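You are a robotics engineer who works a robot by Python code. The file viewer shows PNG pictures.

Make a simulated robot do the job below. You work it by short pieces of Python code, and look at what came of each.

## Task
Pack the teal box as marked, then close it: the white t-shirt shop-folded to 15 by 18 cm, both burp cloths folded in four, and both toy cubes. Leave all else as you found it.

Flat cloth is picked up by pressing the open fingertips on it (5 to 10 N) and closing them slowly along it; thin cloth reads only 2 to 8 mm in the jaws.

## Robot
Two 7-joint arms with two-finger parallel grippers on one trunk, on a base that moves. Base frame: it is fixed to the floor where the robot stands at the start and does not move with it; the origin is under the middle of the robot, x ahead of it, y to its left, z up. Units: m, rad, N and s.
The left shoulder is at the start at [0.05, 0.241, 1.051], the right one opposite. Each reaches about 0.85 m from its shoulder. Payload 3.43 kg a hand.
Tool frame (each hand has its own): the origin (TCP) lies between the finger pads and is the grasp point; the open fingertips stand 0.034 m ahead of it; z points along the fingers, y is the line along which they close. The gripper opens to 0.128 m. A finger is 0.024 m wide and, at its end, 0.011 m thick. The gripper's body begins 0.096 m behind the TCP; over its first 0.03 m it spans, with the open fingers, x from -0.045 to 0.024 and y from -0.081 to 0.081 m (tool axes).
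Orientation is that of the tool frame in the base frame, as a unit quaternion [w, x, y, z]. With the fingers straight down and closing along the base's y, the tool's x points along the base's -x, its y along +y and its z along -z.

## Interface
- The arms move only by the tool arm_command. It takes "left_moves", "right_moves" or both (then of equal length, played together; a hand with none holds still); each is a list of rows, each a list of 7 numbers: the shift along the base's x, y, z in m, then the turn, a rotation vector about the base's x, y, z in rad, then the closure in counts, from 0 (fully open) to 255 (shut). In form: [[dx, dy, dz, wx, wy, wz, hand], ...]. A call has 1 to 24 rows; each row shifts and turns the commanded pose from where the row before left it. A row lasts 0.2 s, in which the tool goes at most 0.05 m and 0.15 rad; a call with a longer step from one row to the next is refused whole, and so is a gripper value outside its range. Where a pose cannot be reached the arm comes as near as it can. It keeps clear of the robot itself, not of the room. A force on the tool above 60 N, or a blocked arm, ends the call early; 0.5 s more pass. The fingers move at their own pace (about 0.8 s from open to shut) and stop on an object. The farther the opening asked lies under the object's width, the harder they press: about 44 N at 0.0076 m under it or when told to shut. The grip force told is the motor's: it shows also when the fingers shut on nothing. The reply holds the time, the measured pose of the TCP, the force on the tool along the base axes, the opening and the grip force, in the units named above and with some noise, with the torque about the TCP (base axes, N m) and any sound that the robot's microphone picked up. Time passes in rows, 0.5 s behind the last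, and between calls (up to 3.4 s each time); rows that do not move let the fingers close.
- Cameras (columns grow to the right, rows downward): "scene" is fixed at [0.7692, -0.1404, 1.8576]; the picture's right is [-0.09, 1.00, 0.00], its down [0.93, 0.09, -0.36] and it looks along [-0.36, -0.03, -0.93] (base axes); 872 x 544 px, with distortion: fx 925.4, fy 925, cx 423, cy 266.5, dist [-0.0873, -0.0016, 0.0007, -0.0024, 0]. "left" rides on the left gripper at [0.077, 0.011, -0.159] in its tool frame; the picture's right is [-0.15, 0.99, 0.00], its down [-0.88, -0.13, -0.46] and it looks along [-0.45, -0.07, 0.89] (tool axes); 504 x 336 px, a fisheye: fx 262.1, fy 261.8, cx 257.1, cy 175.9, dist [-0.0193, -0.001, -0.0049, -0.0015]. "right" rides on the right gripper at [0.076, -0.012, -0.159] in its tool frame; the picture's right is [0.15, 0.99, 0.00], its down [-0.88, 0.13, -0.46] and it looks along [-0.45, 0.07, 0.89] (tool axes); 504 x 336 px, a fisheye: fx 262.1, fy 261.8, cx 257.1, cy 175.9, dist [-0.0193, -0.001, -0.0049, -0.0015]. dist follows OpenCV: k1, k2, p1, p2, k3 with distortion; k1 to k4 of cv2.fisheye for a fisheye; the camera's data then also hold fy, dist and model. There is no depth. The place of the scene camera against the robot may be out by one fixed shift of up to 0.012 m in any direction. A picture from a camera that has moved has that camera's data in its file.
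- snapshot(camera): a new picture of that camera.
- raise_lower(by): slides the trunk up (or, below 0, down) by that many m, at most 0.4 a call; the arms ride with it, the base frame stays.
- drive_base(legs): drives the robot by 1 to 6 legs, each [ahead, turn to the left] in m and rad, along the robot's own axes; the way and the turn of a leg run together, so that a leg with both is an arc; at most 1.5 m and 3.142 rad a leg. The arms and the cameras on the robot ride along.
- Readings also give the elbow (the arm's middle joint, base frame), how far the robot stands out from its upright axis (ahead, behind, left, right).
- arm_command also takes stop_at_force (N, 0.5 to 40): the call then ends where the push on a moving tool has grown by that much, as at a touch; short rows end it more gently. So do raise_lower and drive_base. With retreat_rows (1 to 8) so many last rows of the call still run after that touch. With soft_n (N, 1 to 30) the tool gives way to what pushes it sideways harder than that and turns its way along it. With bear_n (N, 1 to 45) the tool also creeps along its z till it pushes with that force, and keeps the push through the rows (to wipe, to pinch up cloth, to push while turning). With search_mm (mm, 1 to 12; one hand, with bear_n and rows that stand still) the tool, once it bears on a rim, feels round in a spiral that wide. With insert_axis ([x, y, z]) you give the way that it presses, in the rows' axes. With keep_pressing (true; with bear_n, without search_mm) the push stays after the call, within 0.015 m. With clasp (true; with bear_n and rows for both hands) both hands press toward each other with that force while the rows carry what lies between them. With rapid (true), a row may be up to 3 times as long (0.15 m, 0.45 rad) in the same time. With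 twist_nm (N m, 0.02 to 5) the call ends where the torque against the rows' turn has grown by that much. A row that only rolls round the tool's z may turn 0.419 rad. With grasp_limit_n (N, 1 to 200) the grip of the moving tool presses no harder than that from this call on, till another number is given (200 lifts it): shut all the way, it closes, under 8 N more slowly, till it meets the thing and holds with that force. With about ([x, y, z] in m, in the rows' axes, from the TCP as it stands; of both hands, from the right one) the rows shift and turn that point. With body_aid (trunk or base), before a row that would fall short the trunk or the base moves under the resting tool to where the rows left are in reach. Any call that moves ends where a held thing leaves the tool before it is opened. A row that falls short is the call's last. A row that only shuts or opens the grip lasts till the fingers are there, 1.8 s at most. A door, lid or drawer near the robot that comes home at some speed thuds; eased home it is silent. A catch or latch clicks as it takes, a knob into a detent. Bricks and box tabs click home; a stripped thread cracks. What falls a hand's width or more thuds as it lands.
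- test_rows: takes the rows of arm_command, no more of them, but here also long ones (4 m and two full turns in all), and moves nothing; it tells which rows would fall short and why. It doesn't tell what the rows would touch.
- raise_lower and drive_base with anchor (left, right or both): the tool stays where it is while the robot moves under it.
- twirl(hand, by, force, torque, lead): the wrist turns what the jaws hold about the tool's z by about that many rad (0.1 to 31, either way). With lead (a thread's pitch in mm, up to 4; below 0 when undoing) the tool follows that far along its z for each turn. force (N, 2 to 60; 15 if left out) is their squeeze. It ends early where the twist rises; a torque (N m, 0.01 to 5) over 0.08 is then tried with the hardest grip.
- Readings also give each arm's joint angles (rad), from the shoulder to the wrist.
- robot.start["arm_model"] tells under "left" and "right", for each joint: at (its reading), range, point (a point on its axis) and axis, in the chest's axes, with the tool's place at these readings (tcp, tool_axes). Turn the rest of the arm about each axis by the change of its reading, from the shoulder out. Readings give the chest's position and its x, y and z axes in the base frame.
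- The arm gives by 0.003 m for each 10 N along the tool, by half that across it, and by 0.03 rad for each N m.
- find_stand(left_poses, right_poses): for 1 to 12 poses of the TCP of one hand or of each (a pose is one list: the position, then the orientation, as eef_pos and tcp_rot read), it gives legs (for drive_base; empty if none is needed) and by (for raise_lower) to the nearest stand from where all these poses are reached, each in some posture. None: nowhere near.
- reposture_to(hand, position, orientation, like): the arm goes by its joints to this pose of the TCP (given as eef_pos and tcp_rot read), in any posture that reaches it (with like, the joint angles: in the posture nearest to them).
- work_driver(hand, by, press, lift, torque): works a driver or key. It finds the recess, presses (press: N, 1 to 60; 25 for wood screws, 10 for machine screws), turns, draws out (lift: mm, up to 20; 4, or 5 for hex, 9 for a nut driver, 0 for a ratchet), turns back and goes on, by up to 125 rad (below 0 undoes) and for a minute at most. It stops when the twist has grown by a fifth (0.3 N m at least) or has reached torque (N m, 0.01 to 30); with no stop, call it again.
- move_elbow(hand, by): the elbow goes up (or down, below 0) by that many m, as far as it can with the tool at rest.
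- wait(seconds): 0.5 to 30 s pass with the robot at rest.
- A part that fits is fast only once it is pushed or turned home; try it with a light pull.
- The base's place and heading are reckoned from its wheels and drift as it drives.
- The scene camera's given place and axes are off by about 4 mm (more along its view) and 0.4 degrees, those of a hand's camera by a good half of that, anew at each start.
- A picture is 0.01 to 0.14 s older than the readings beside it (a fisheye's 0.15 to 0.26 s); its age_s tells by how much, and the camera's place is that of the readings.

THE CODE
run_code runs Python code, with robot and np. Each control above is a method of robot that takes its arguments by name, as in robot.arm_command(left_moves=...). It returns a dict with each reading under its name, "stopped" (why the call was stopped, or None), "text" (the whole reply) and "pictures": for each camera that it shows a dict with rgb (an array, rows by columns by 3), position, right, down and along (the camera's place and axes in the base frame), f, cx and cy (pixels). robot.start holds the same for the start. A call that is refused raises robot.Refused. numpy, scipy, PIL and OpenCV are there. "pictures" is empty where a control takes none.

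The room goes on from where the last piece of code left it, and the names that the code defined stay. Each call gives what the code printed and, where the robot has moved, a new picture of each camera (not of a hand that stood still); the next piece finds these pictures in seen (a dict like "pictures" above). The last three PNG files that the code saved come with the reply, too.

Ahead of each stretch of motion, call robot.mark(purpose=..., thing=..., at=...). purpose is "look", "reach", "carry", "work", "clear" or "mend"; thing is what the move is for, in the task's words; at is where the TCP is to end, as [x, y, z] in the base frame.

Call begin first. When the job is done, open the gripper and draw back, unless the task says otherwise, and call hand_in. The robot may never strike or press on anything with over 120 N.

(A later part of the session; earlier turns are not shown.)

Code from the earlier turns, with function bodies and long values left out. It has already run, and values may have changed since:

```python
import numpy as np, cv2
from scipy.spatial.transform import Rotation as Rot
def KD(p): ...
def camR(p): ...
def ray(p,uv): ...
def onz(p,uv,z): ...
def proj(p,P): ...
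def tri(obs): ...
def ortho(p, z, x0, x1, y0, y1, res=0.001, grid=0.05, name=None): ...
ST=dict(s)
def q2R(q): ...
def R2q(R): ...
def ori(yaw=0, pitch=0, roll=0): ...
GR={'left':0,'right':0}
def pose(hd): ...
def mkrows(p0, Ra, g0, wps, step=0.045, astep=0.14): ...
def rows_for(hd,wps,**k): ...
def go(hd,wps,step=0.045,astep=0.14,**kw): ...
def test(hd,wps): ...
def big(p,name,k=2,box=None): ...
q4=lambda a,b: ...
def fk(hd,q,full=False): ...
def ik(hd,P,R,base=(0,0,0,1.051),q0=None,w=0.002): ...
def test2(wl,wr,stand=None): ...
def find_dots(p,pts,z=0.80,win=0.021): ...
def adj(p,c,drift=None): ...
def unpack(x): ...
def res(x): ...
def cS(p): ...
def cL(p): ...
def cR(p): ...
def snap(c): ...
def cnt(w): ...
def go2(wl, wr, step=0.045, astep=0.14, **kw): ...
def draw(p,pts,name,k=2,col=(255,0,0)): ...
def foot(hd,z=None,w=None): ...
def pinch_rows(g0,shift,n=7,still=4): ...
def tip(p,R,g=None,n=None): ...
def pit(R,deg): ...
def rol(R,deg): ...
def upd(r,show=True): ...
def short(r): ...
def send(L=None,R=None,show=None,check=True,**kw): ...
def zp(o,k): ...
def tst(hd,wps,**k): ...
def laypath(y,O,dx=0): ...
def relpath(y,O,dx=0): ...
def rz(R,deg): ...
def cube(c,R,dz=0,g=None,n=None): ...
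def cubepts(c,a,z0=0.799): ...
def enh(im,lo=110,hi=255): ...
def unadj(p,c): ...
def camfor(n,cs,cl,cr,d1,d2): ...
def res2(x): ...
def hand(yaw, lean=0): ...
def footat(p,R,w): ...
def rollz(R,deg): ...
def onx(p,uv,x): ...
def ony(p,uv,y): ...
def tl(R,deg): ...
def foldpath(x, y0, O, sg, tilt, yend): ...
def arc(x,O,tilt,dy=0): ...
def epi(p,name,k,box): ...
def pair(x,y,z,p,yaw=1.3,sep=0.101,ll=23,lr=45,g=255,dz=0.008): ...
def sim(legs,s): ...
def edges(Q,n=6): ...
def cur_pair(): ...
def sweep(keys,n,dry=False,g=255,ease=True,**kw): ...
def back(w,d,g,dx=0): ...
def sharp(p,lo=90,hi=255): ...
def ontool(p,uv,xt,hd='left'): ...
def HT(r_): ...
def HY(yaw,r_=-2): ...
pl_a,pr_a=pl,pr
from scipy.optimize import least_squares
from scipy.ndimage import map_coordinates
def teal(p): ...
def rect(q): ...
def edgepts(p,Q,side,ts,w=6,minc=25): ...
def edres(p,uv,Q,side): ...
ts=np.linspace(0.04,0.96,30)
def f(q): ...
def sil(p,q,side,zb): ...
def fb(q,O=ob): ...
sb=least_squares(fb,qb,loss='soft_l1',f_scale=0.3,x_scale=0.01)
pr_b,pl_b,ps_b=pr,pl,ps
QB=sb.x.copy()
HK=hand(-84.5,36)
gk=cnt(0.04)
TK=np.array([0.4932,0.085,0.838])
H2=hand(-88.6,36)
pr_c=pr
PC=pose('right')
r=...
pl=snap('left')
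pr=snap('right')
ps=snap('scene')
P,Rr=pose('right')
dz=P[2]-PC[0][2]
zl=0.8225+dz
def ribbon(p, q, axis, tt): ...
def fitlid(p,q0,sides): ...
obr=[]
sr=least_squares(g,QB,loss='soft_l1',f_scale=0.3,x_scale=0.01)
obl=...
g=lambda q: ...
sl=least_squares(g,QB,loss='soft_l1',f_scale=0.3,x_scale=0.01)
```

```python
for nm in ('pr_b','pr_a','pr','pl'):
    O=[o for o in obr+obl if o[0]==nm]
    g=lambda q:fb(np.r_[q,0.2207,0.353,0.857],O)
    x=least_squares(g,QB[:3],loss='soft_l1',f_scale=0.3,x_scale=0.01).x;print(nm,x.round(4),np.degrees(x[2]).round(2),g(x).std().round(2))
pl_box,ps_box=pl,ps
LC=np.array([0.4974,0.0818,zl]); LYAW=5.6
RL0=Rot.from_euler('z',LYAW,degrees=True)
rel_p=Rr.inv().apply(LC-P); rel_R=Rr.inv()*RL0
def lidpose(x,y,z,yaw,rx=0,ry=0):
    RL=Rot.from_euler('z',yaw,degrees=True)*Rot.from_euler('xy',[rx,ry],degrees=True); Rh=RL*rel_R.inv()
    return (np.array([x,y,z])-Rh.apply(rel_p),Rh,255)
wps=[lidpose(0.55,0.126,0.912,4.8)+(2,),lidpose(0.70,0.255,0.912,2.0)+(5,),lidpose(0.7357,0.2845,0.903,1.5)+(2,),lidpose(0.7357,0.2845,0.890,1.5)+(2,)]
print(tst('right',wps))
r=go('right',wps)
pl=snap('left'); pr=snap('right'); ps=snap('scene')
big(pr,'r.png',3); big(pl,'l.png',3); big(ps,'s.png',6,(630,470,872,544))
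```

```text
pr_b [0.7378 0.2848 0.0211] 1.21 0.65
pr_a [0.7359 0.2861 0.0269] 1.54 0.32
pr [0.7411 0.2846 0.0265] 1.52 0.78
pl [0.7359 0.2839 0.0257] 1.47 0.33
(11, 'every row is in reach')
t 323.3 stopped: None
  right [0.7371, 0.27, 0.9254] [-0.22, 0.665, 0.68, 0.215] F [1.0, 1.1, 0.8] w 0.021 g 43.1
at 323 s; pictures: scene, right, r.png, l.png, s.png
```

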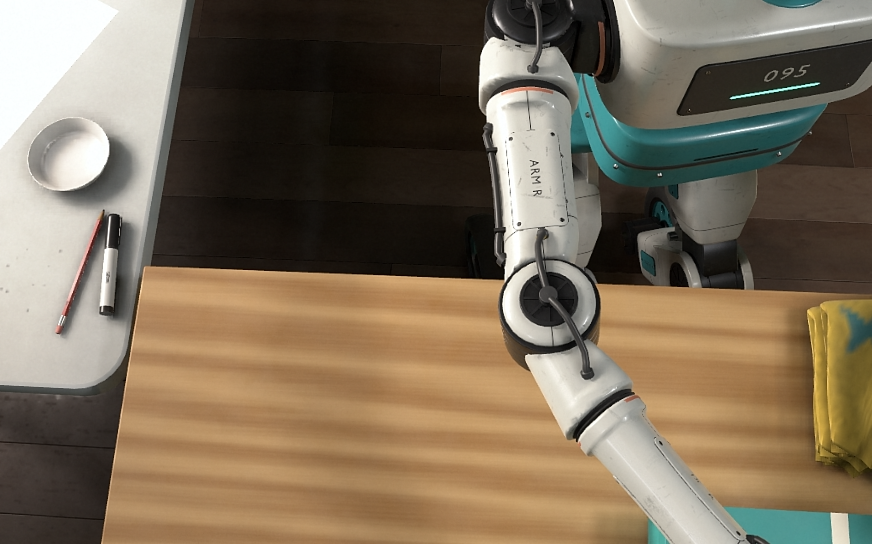

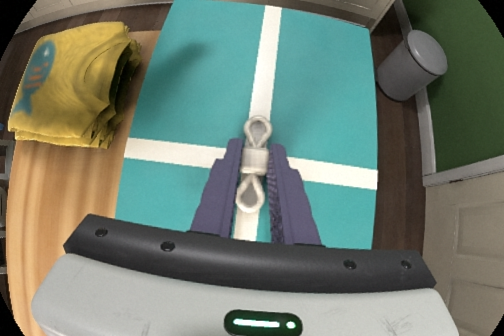

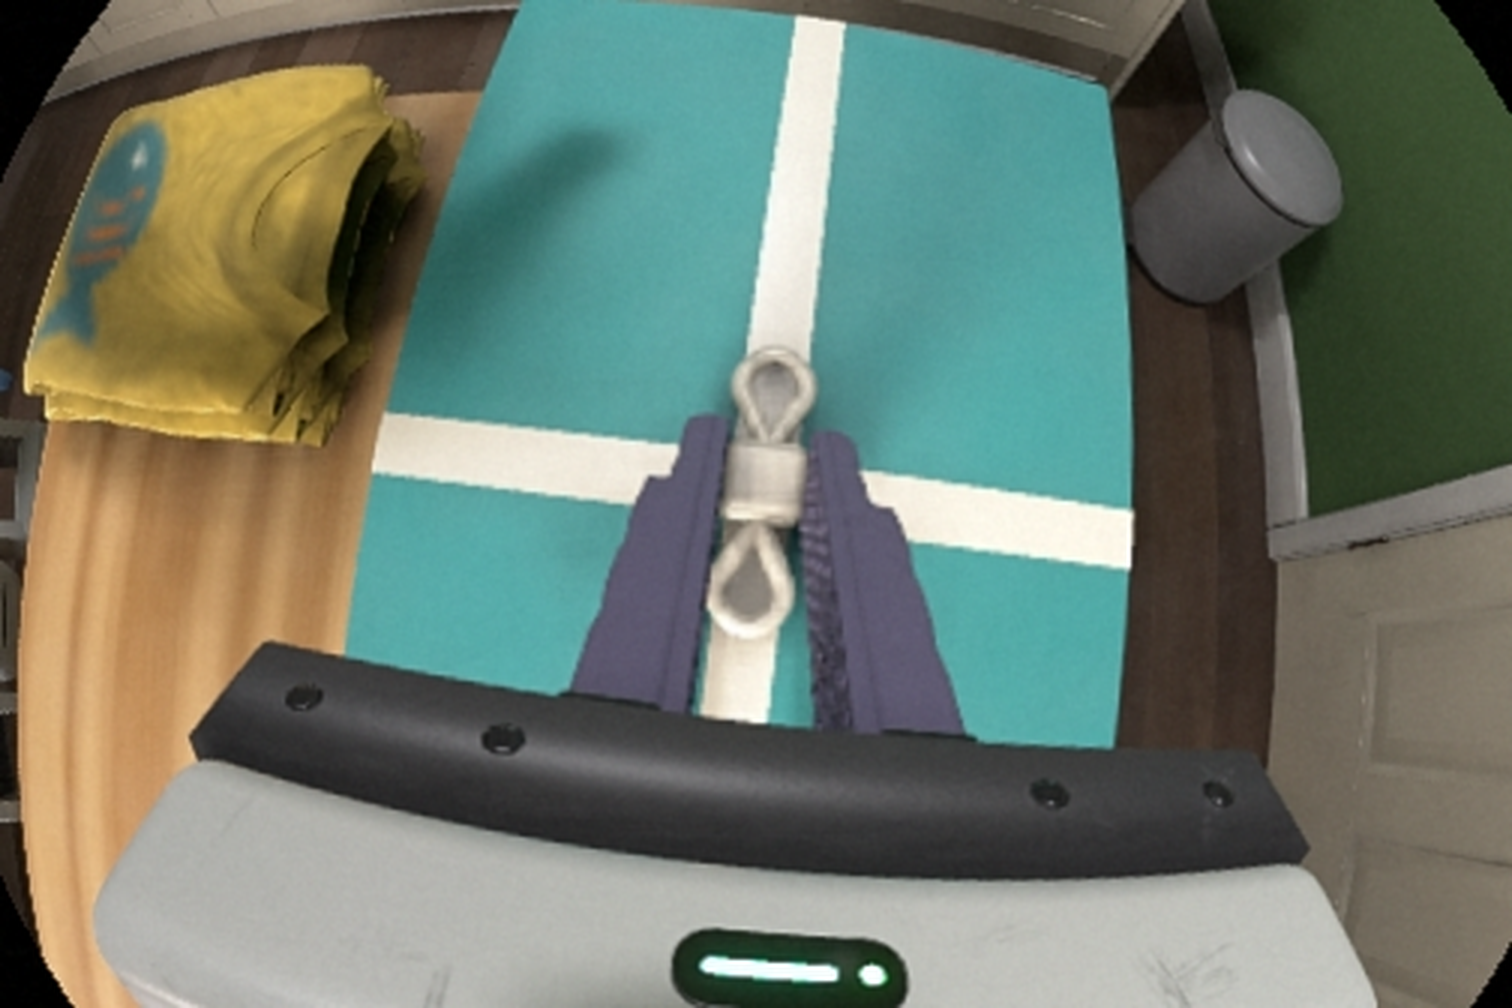

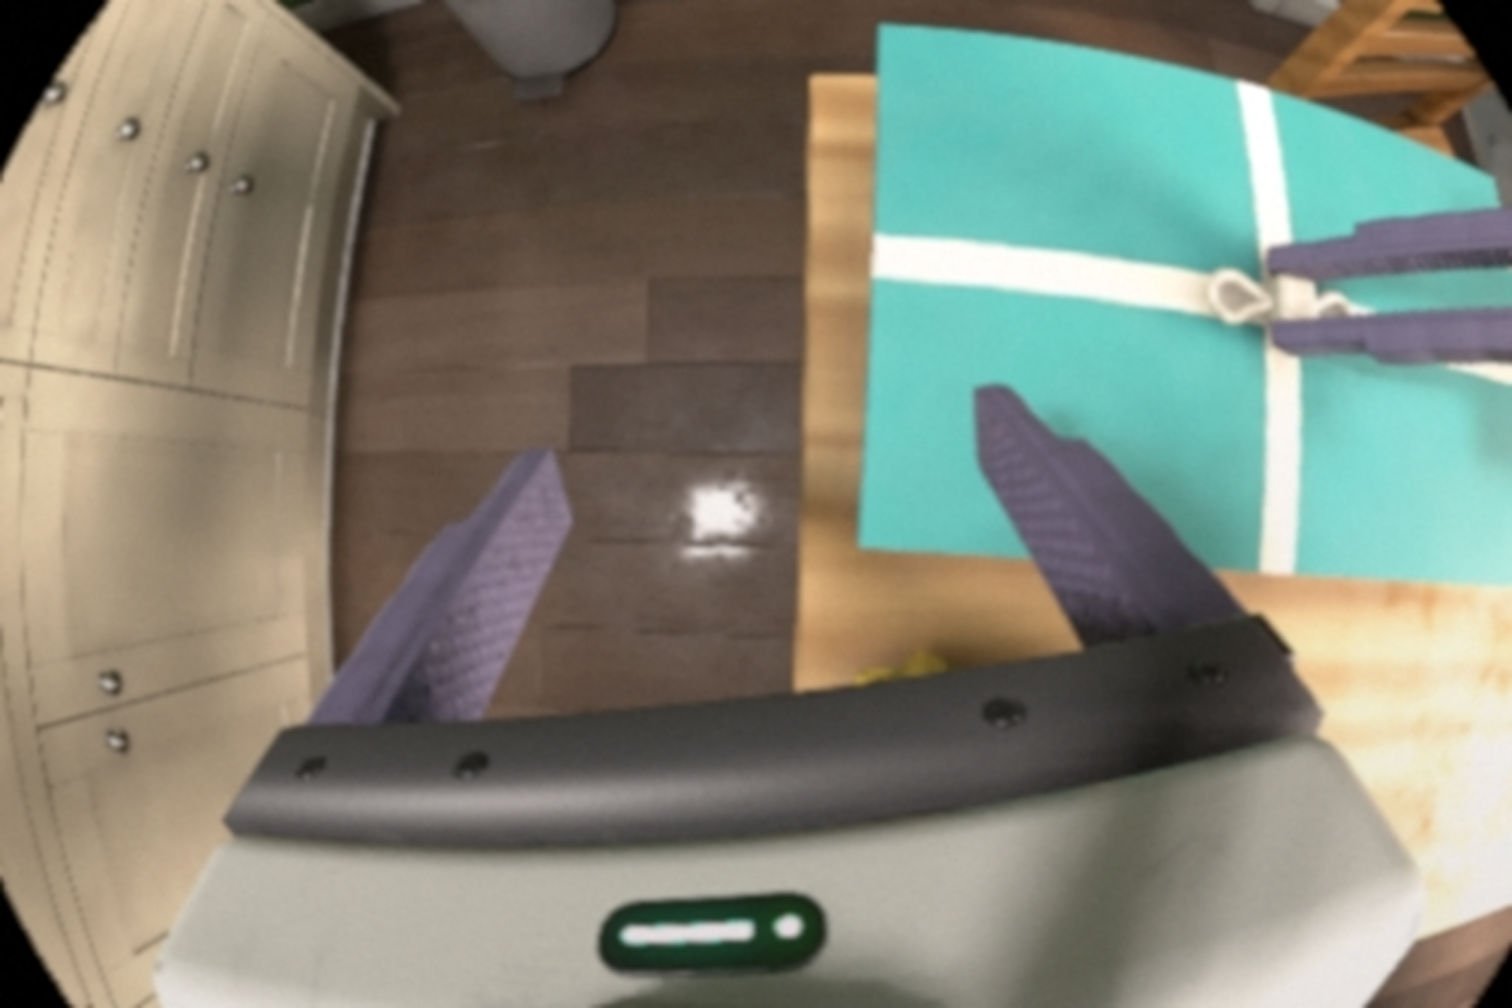

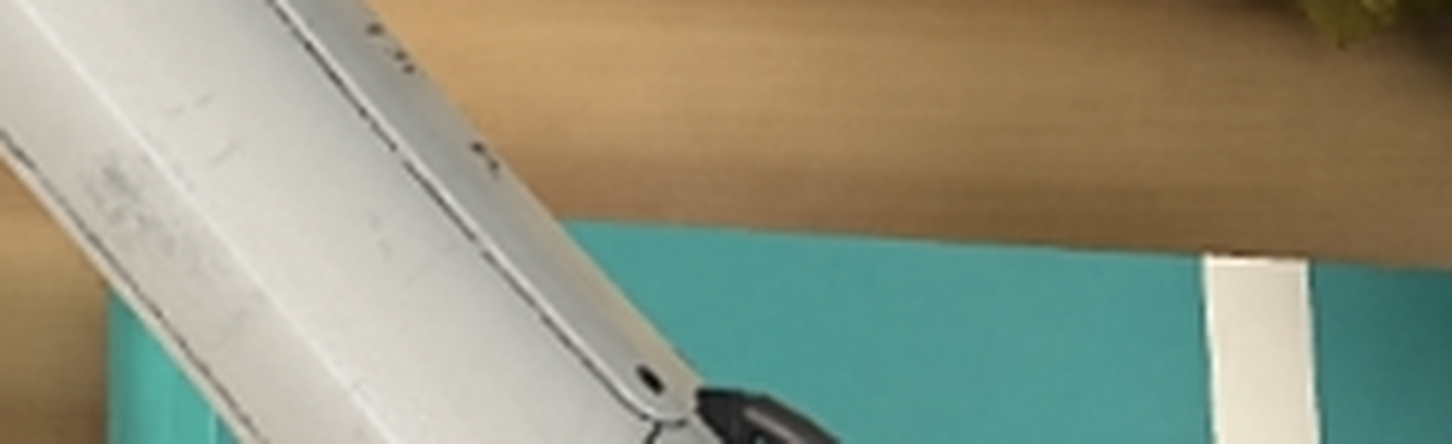

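```python
P,Rr=pose('right'); Lc=P+Rr.apply(rel_p); print('reckoned',Lc,(Rr*rel_R).as_euler('xyz',degrees=True))
q0=np.array([Lc[0],Lc[1],np.radians(1.5),0.230,0.366,Lc[2]])
def offs(p,q,sides,zb,qref):
    ex=np.array([np.cos(qref[2]),np.sin(qref[2])]);ey=np.array([-ex[1],ex[0]])
    for sd,tt in sides.items():
        Q=sil(p,q,sd,zb);e=edgepts(p,Q,sd,tt,minc=15)
        if len(e)<3: print(sd,'none');continue
        X=onz(p,e,Q[0,2])[:,:2]-qref[:2];u,v=X@ex,X@ey
        a,b=(u,v) if sd in(0,2) else (v,u)
        k=np.polyfit(a,b,1);print(' side',sd,len(e),'z',Q[0,2].round(3),'at mid',round(k[1]*1e3,1),'slope deg',round(np.degrees(k[0])*(1 if sd in(0,2) else -1),2),'range',a.min().round(2),a.max().round(2),'mean',round(b.mean()*1e3,1))
qref=np.array([0.7359,0.284,np.radians(1.48),0.2207,0.353,0.857])
print('box left');offs(pl_box,qref,{0:ts,1:ts,2:ts,3:np.r_[ts[:4],ts[16:]]},0.80,qref)
print('lid left');offs(pl,q0,{1:ts,2:ts,3:np.r_[ts[:5],ts[15:25]]},Lc[2]-0.0225,qref)
print('box scene');offs(ps_box,qref,{3:ts[7:]},0.80,qref)
print('lid scene');offs(ps,q0,{3:ts[7:23]},0.80,qref)
ex=np.array([np.cos(qref[2]),np.sin(qref[2])]);ey=np.array([-ex[1],ex[0]])
rb=ribbon(pl,q0,0,np.r_[np.linspace(-.9,-.35,10),np.linspace(.4,.9,10)]);print('ribbon y (left)',((rb[:,:2]-qref[:2])@ey).round(4))
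rb=ribbon(pl,q0,1,np.linspace(.3,.9,10));print('ribbon x (left)',((rb[:,:2]-qref[:2])@ex).round(4))
rb=ribbon(ps,q0,0,np.linspace(-.97,-.8,5));print('ribbon y (scene)',((rb[:,:2]-qref[:2])@ey).round(4))
s6=zp((630,490),6);print('box NR scene',(onz(ps_box,s6(188,127),0.857)[0,:2]-qref[:2])@np.c_[ex,ey])
fitlid(pr,q0,{1:ts[10:],2:ts[:26],3:ts[:20]})
```

```text
reckoned [0.7365 0.2838 0.8902] [ 0.1517 -0.0444  1.5001]
box left
 side 0 30 z 0.857 at mid -175.7 slope deg -0.05 range -0.1 0.1 mean -175.7
 side 1 30 z 0.857 at mid 110.6 slope deg -0.31 range -0.16 0.16 mean 110.6
 side 2 30 z 0.8 at mid 176.2 slope deg 0.1 range -0.1 0.1 mean 176.2
 side 3 18 z 0.857 at mid -110.7 slope deg 0.27 range -0.16 0.16 mean -110.5
lid left
 side 1 29 z 0.89 at mid 114.9 slope deg -0.15 range -0.17 0.17 mean 114.9
 side 2 28 z 0.868 at mid 182.2 slope deg 0.04 range -0.11 0.11 mean 182.2
 side 3 14 z 0.89 at mid -114.8 slope deg 0.08 range -0.11 0.17 mean -114.8
box scene
 side 3 19 z 0.857 at mid -108.8 slope deg -0.11 range -0.16 0.04 mean -108.9
lid scene
 side 3 8 z 0.89 at mid -112.5 slope deg -0.15 range -0.09 0.02 mean -112.6
ribbon y (left) [0.0012 0.0008 0.001  0.0007 0.0006 0.0008 0.0004 0.0008 0.0002 0.0006 0.0008 0.0007 0.0008 0.0006 0.0008 0.0007 0.0007 0.0007 0.0007 0.0008]
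ribbon x (left) [0.0006 0.0003 0.0002 0.0004 0.0006 0.0002 0.0003 0.0005 0.0004 0.0002]
ribbon y (scene) [-0.0037 -0.0038 -0.0038 -0.0037 -0.0038]
box NR scene [-0.1088 -0.1814]
[0.7369 0.2847 0.0255 0.2304 0.3651 0.8902] 1.46 [18, 14, 18] 0.16 ribbon x off -0.0004
at 323 s; pictures: none, as the robot has not moved
```

```python
rows=[[-0.0001,-0.0002,-0.003,0,0,0,255]]*3+[[0,0,-0.003,0,0,0,255]]*5+[[0,0,-0.0015,0,0,0,255]]*8
r=send(R=rows,stop_at_force=5)
P,Rr=pose('right'); Lc=P+Rr.apply(rel_p); print('lid top',Lc)
print([k for k in r if 'sound' in k or 'heard' in k])
pl=snap('left'); pr=snap('right'); ps=snap('scene')
big(pr,'r.png',3); big(pl,'l.png',3)
```

```text
t 326.8 stopped: stopped in row 15 (right hand): the force on the tool changed by as much as was asked; the commanded pose now lies on the row's line, as far along as the tool got
  right [0.7354, 0.2698, 0.8968] [-0.22, 0.665, 0.681, 0.215] F [-0.2, 0.9, 1.9] w 0.021 g 42.9
lid top [0.7348 0.2836 0.8616]
[]
at 327 s; pictures: scene, right, r.png, l.png
```

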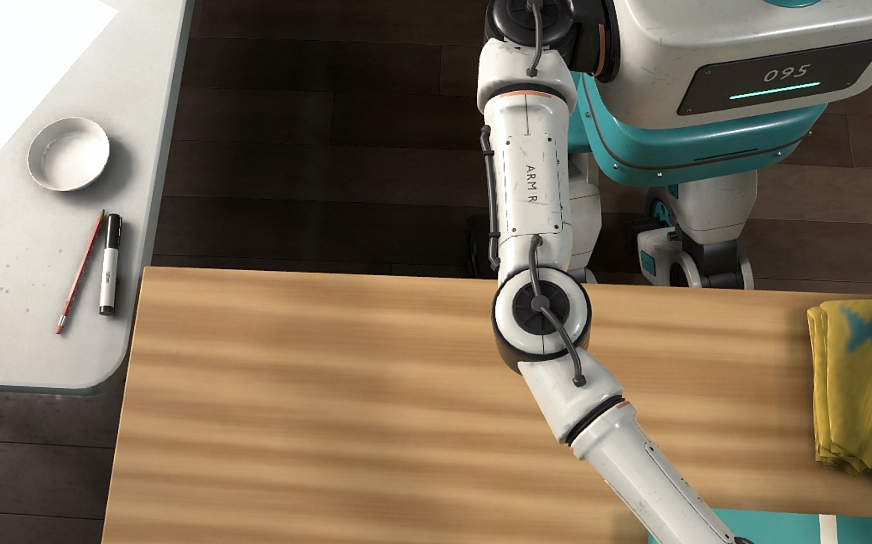

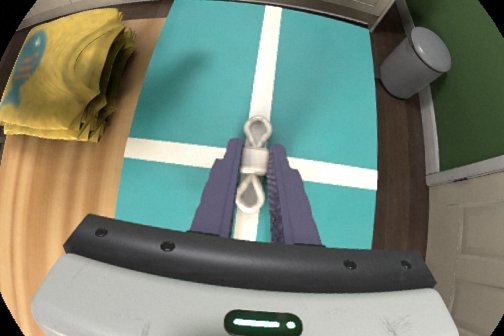

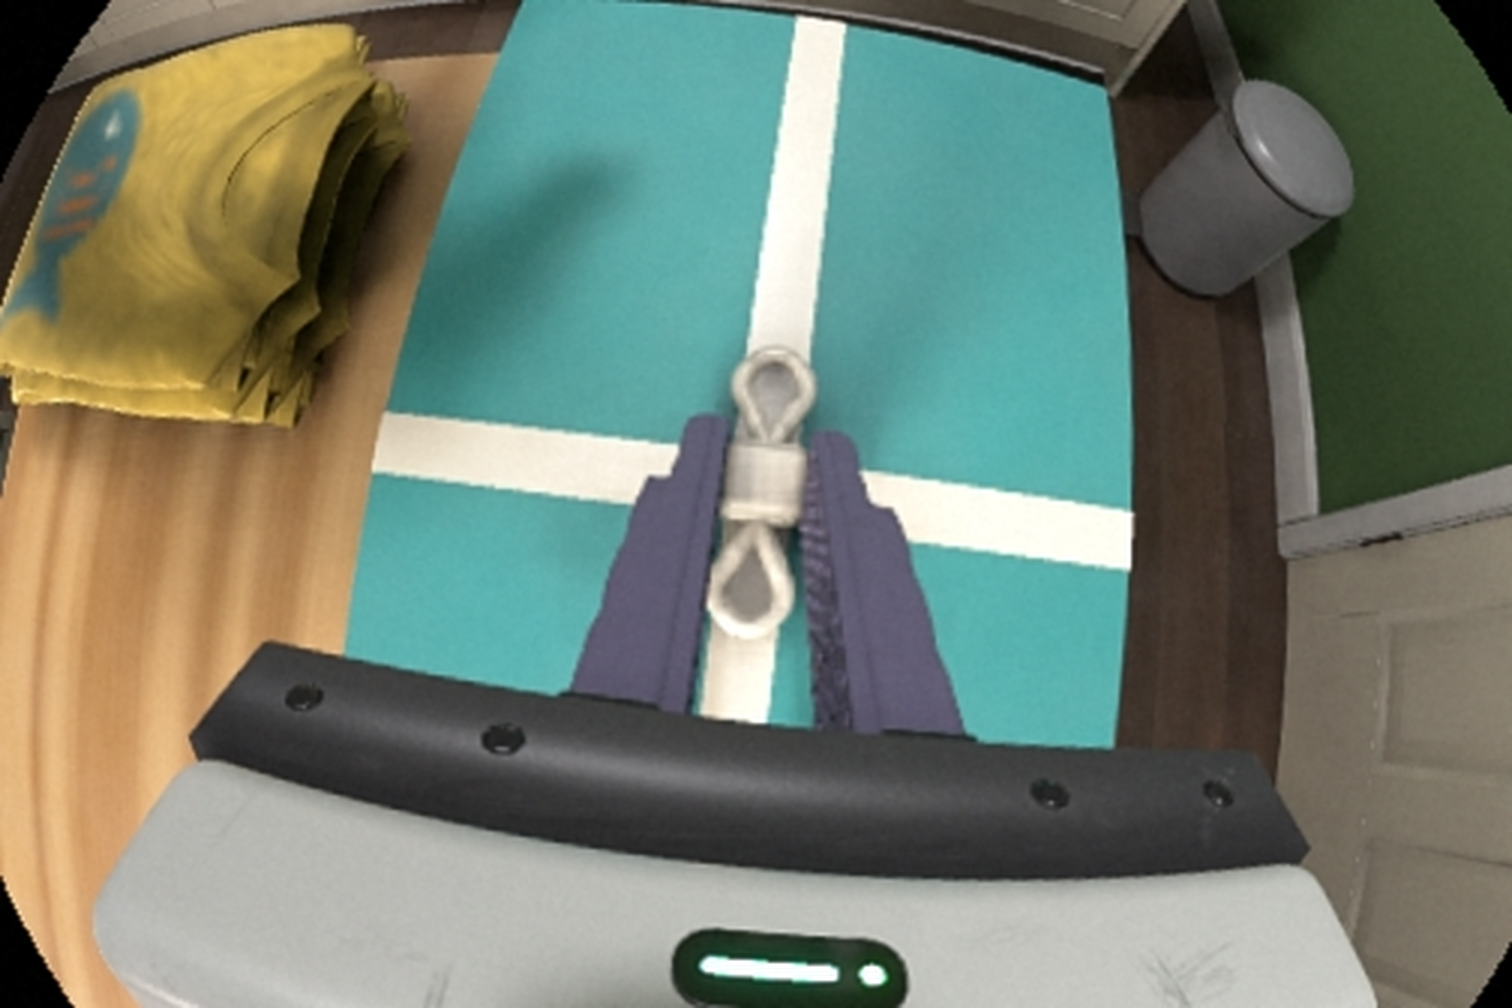

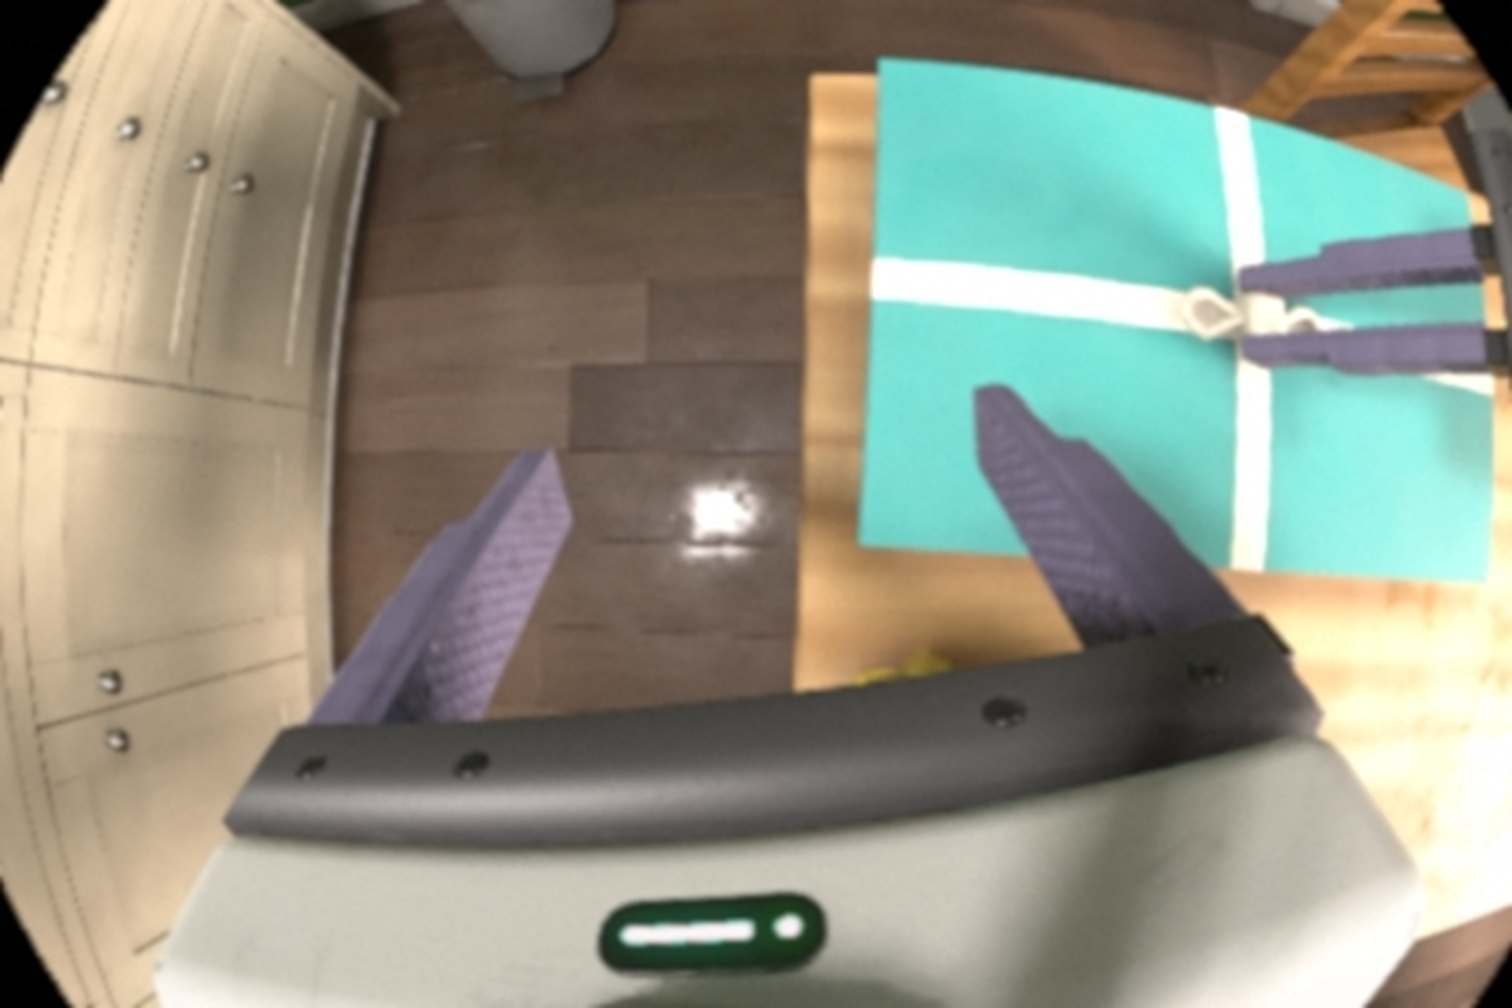

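```python
P,Rr=pose('right');T=P+Rr.apply([0,0,.034]);ax=Rr.apply([0,0,1]);g1=cnt(0.05)
Pl,Rl=pose('left');Tl=Pl+Rl.apply([0,0,.034]);gl=GR['left']
wr=[tip(T,Rr,g1,1),tip(T+[0,0,0.001],Rr,g1,2),tip(T-ax*0.05+[0,0,0.01],Rr,cnt(0.07),2),tip([0.55,0.03,0.99],Rr,cnt(0.10),6)]
wl=[tip(Tl,Rl,gl),tip(Tl,Rl,gl),tip(Tl,Rl,gl),tip(Tl+[-0.10,0.03,0.03],Rl,gl)]
go2(wl,wr,dry=True)
robot.mark(purpose='clear',thing='lid of the teal box',at=[float(v) for v in wr[-1][0]])
r=go2(wl,wr)
pl=snap('left'); pr=snap('right'); ps=snap('scene')
qL=np.array([0.7352,0.284,np.radians(1.45),0.230,0.366,0.861])
Qs=rect(qL);Qs[:,2]=0.8385
draw(pr,edges(rect(qL))+edges(Qs),'r.png',3); draw(pl,edges(rect(qL)),'l.png',3); big(ps,'s.png',6,(630,470,872,544))
```

```text
12 every row is in reach
t 330.2 stopped: None
  left [0.5296, 0.5189, 1.0388] [-0.039, 0.969, 0.104, 0.222] F [-1.0, 0.5, -1.6] w 0.1151 g 0.0
  right [0.5512, 0.0101, 1.0171] [-0.219, 0.664, 0.681, 0.217] F [1.0, 0.5, -0.6] w 0.1002 g 0.0
at 330 s; pictures: scene, right, left, r.png, l.png, s.png
```

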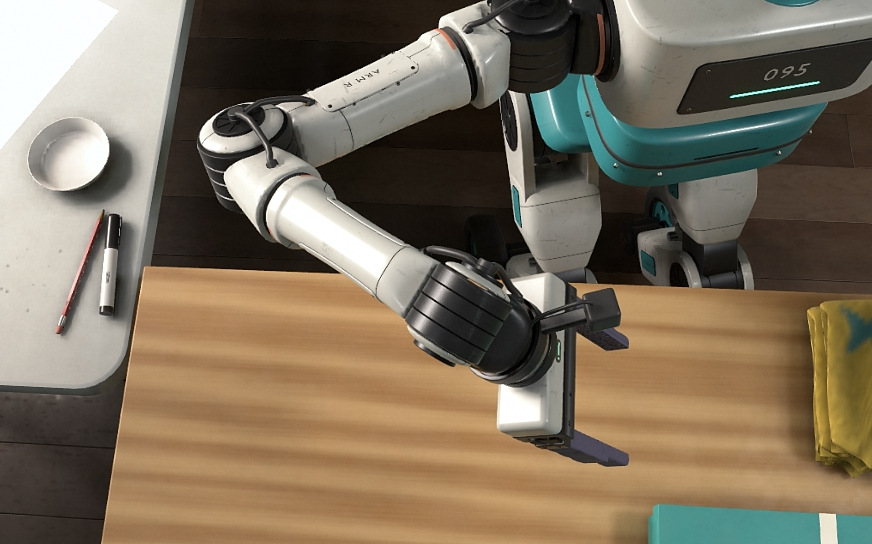

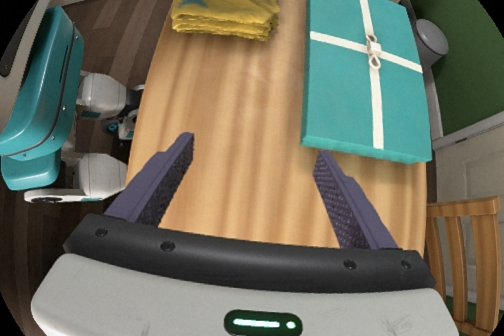

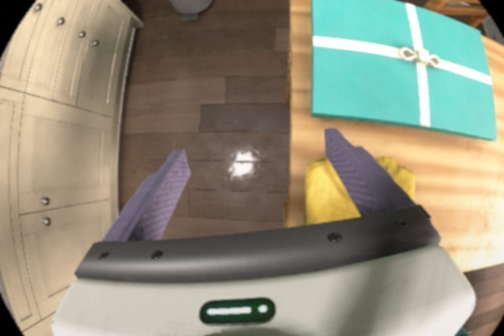

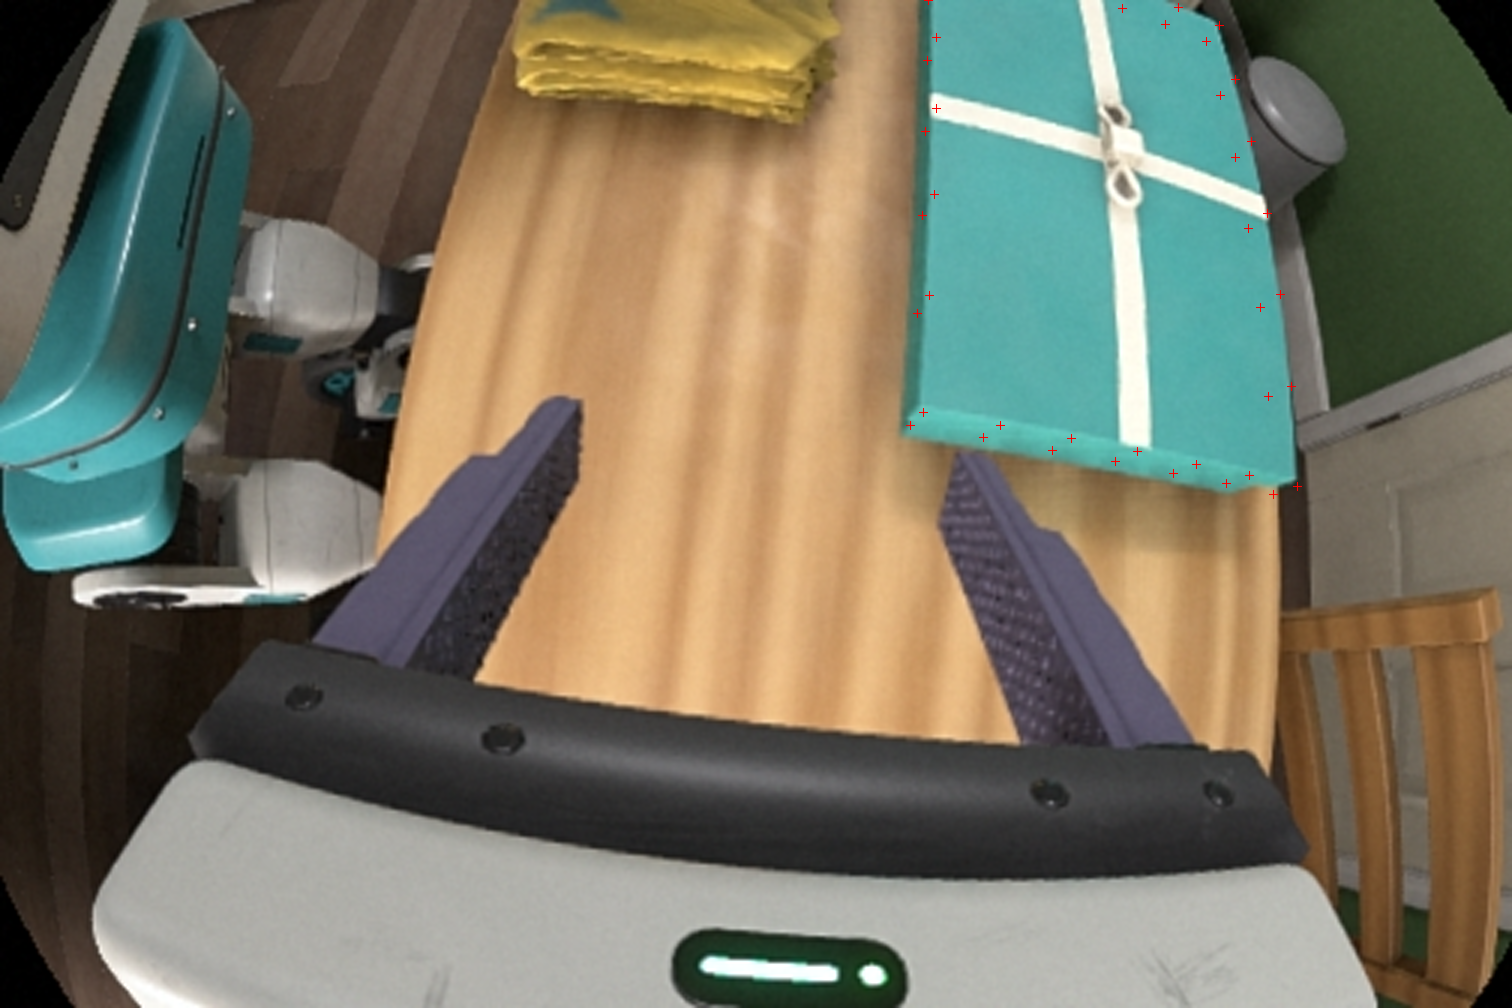

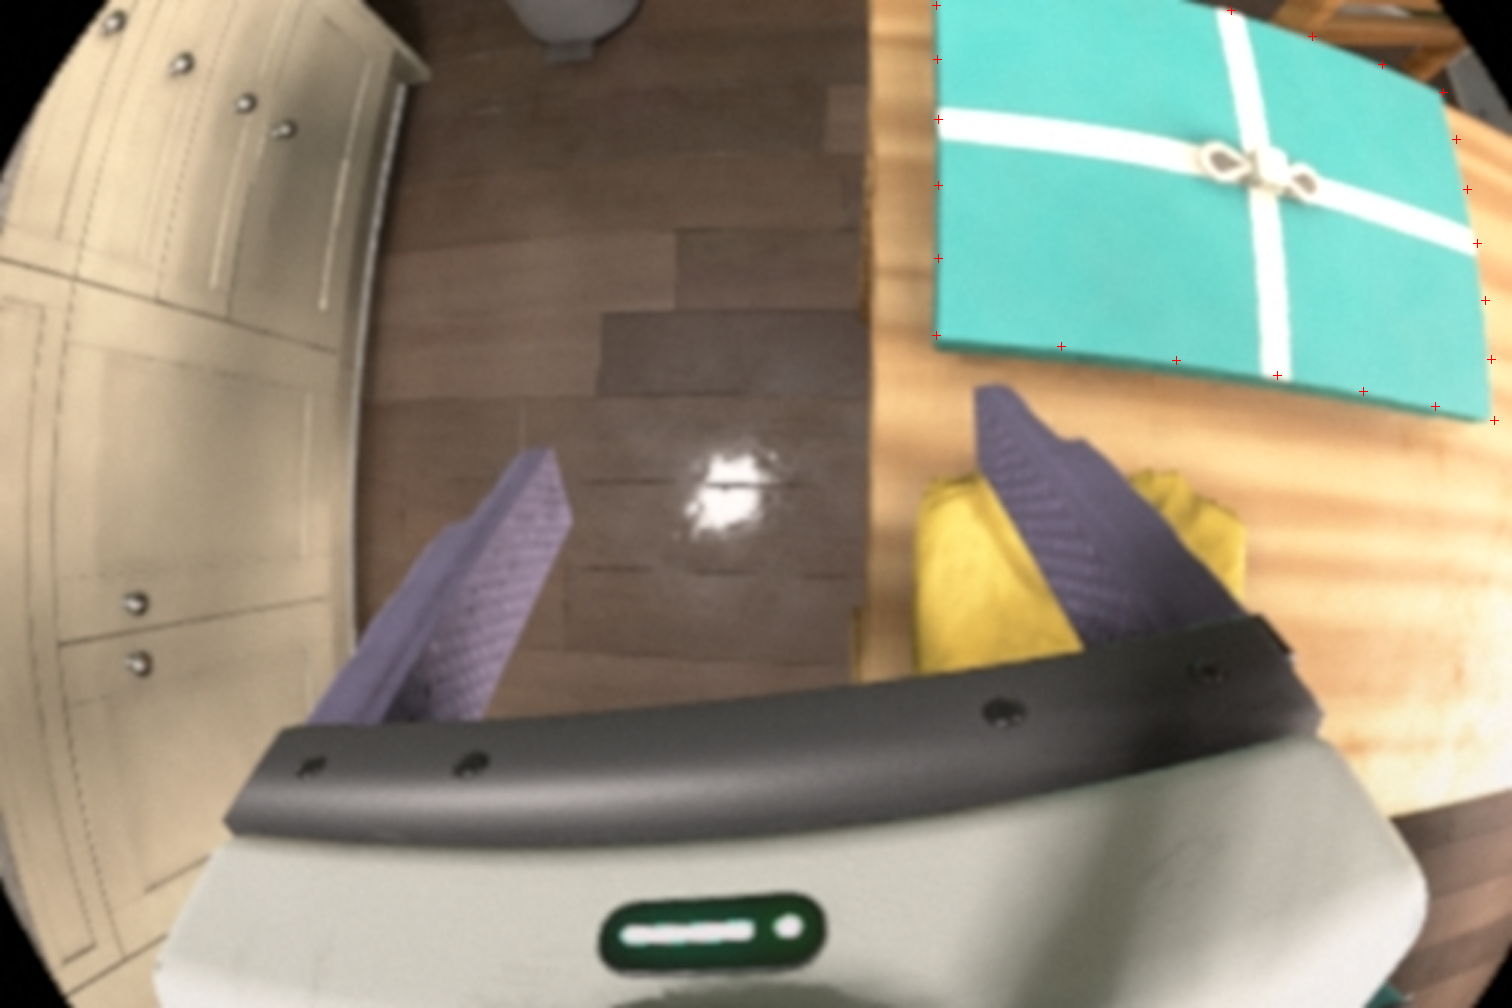

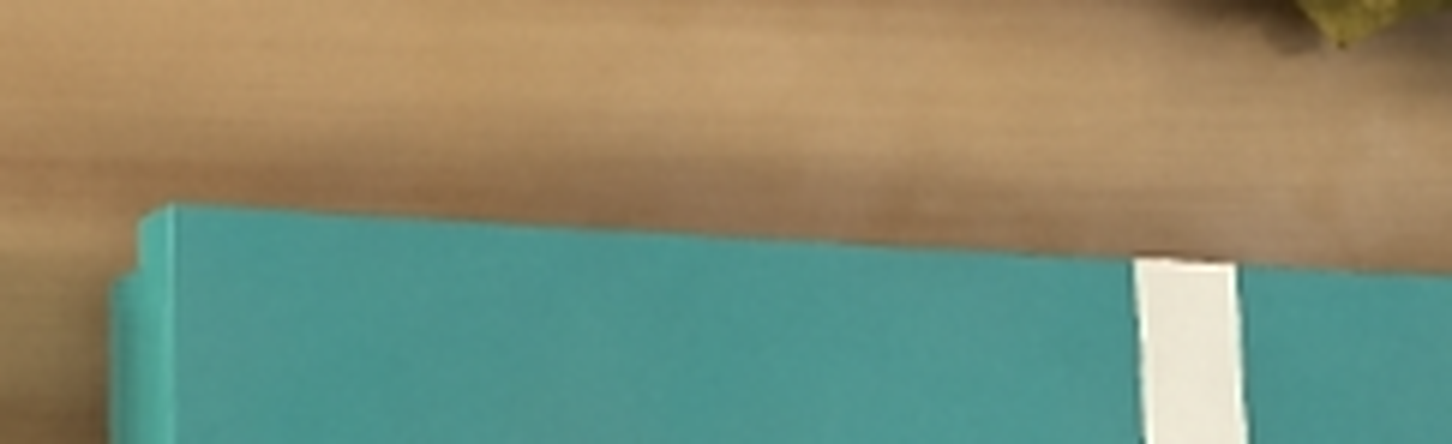

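Request:
hand_in()

```text
Handed in.
```

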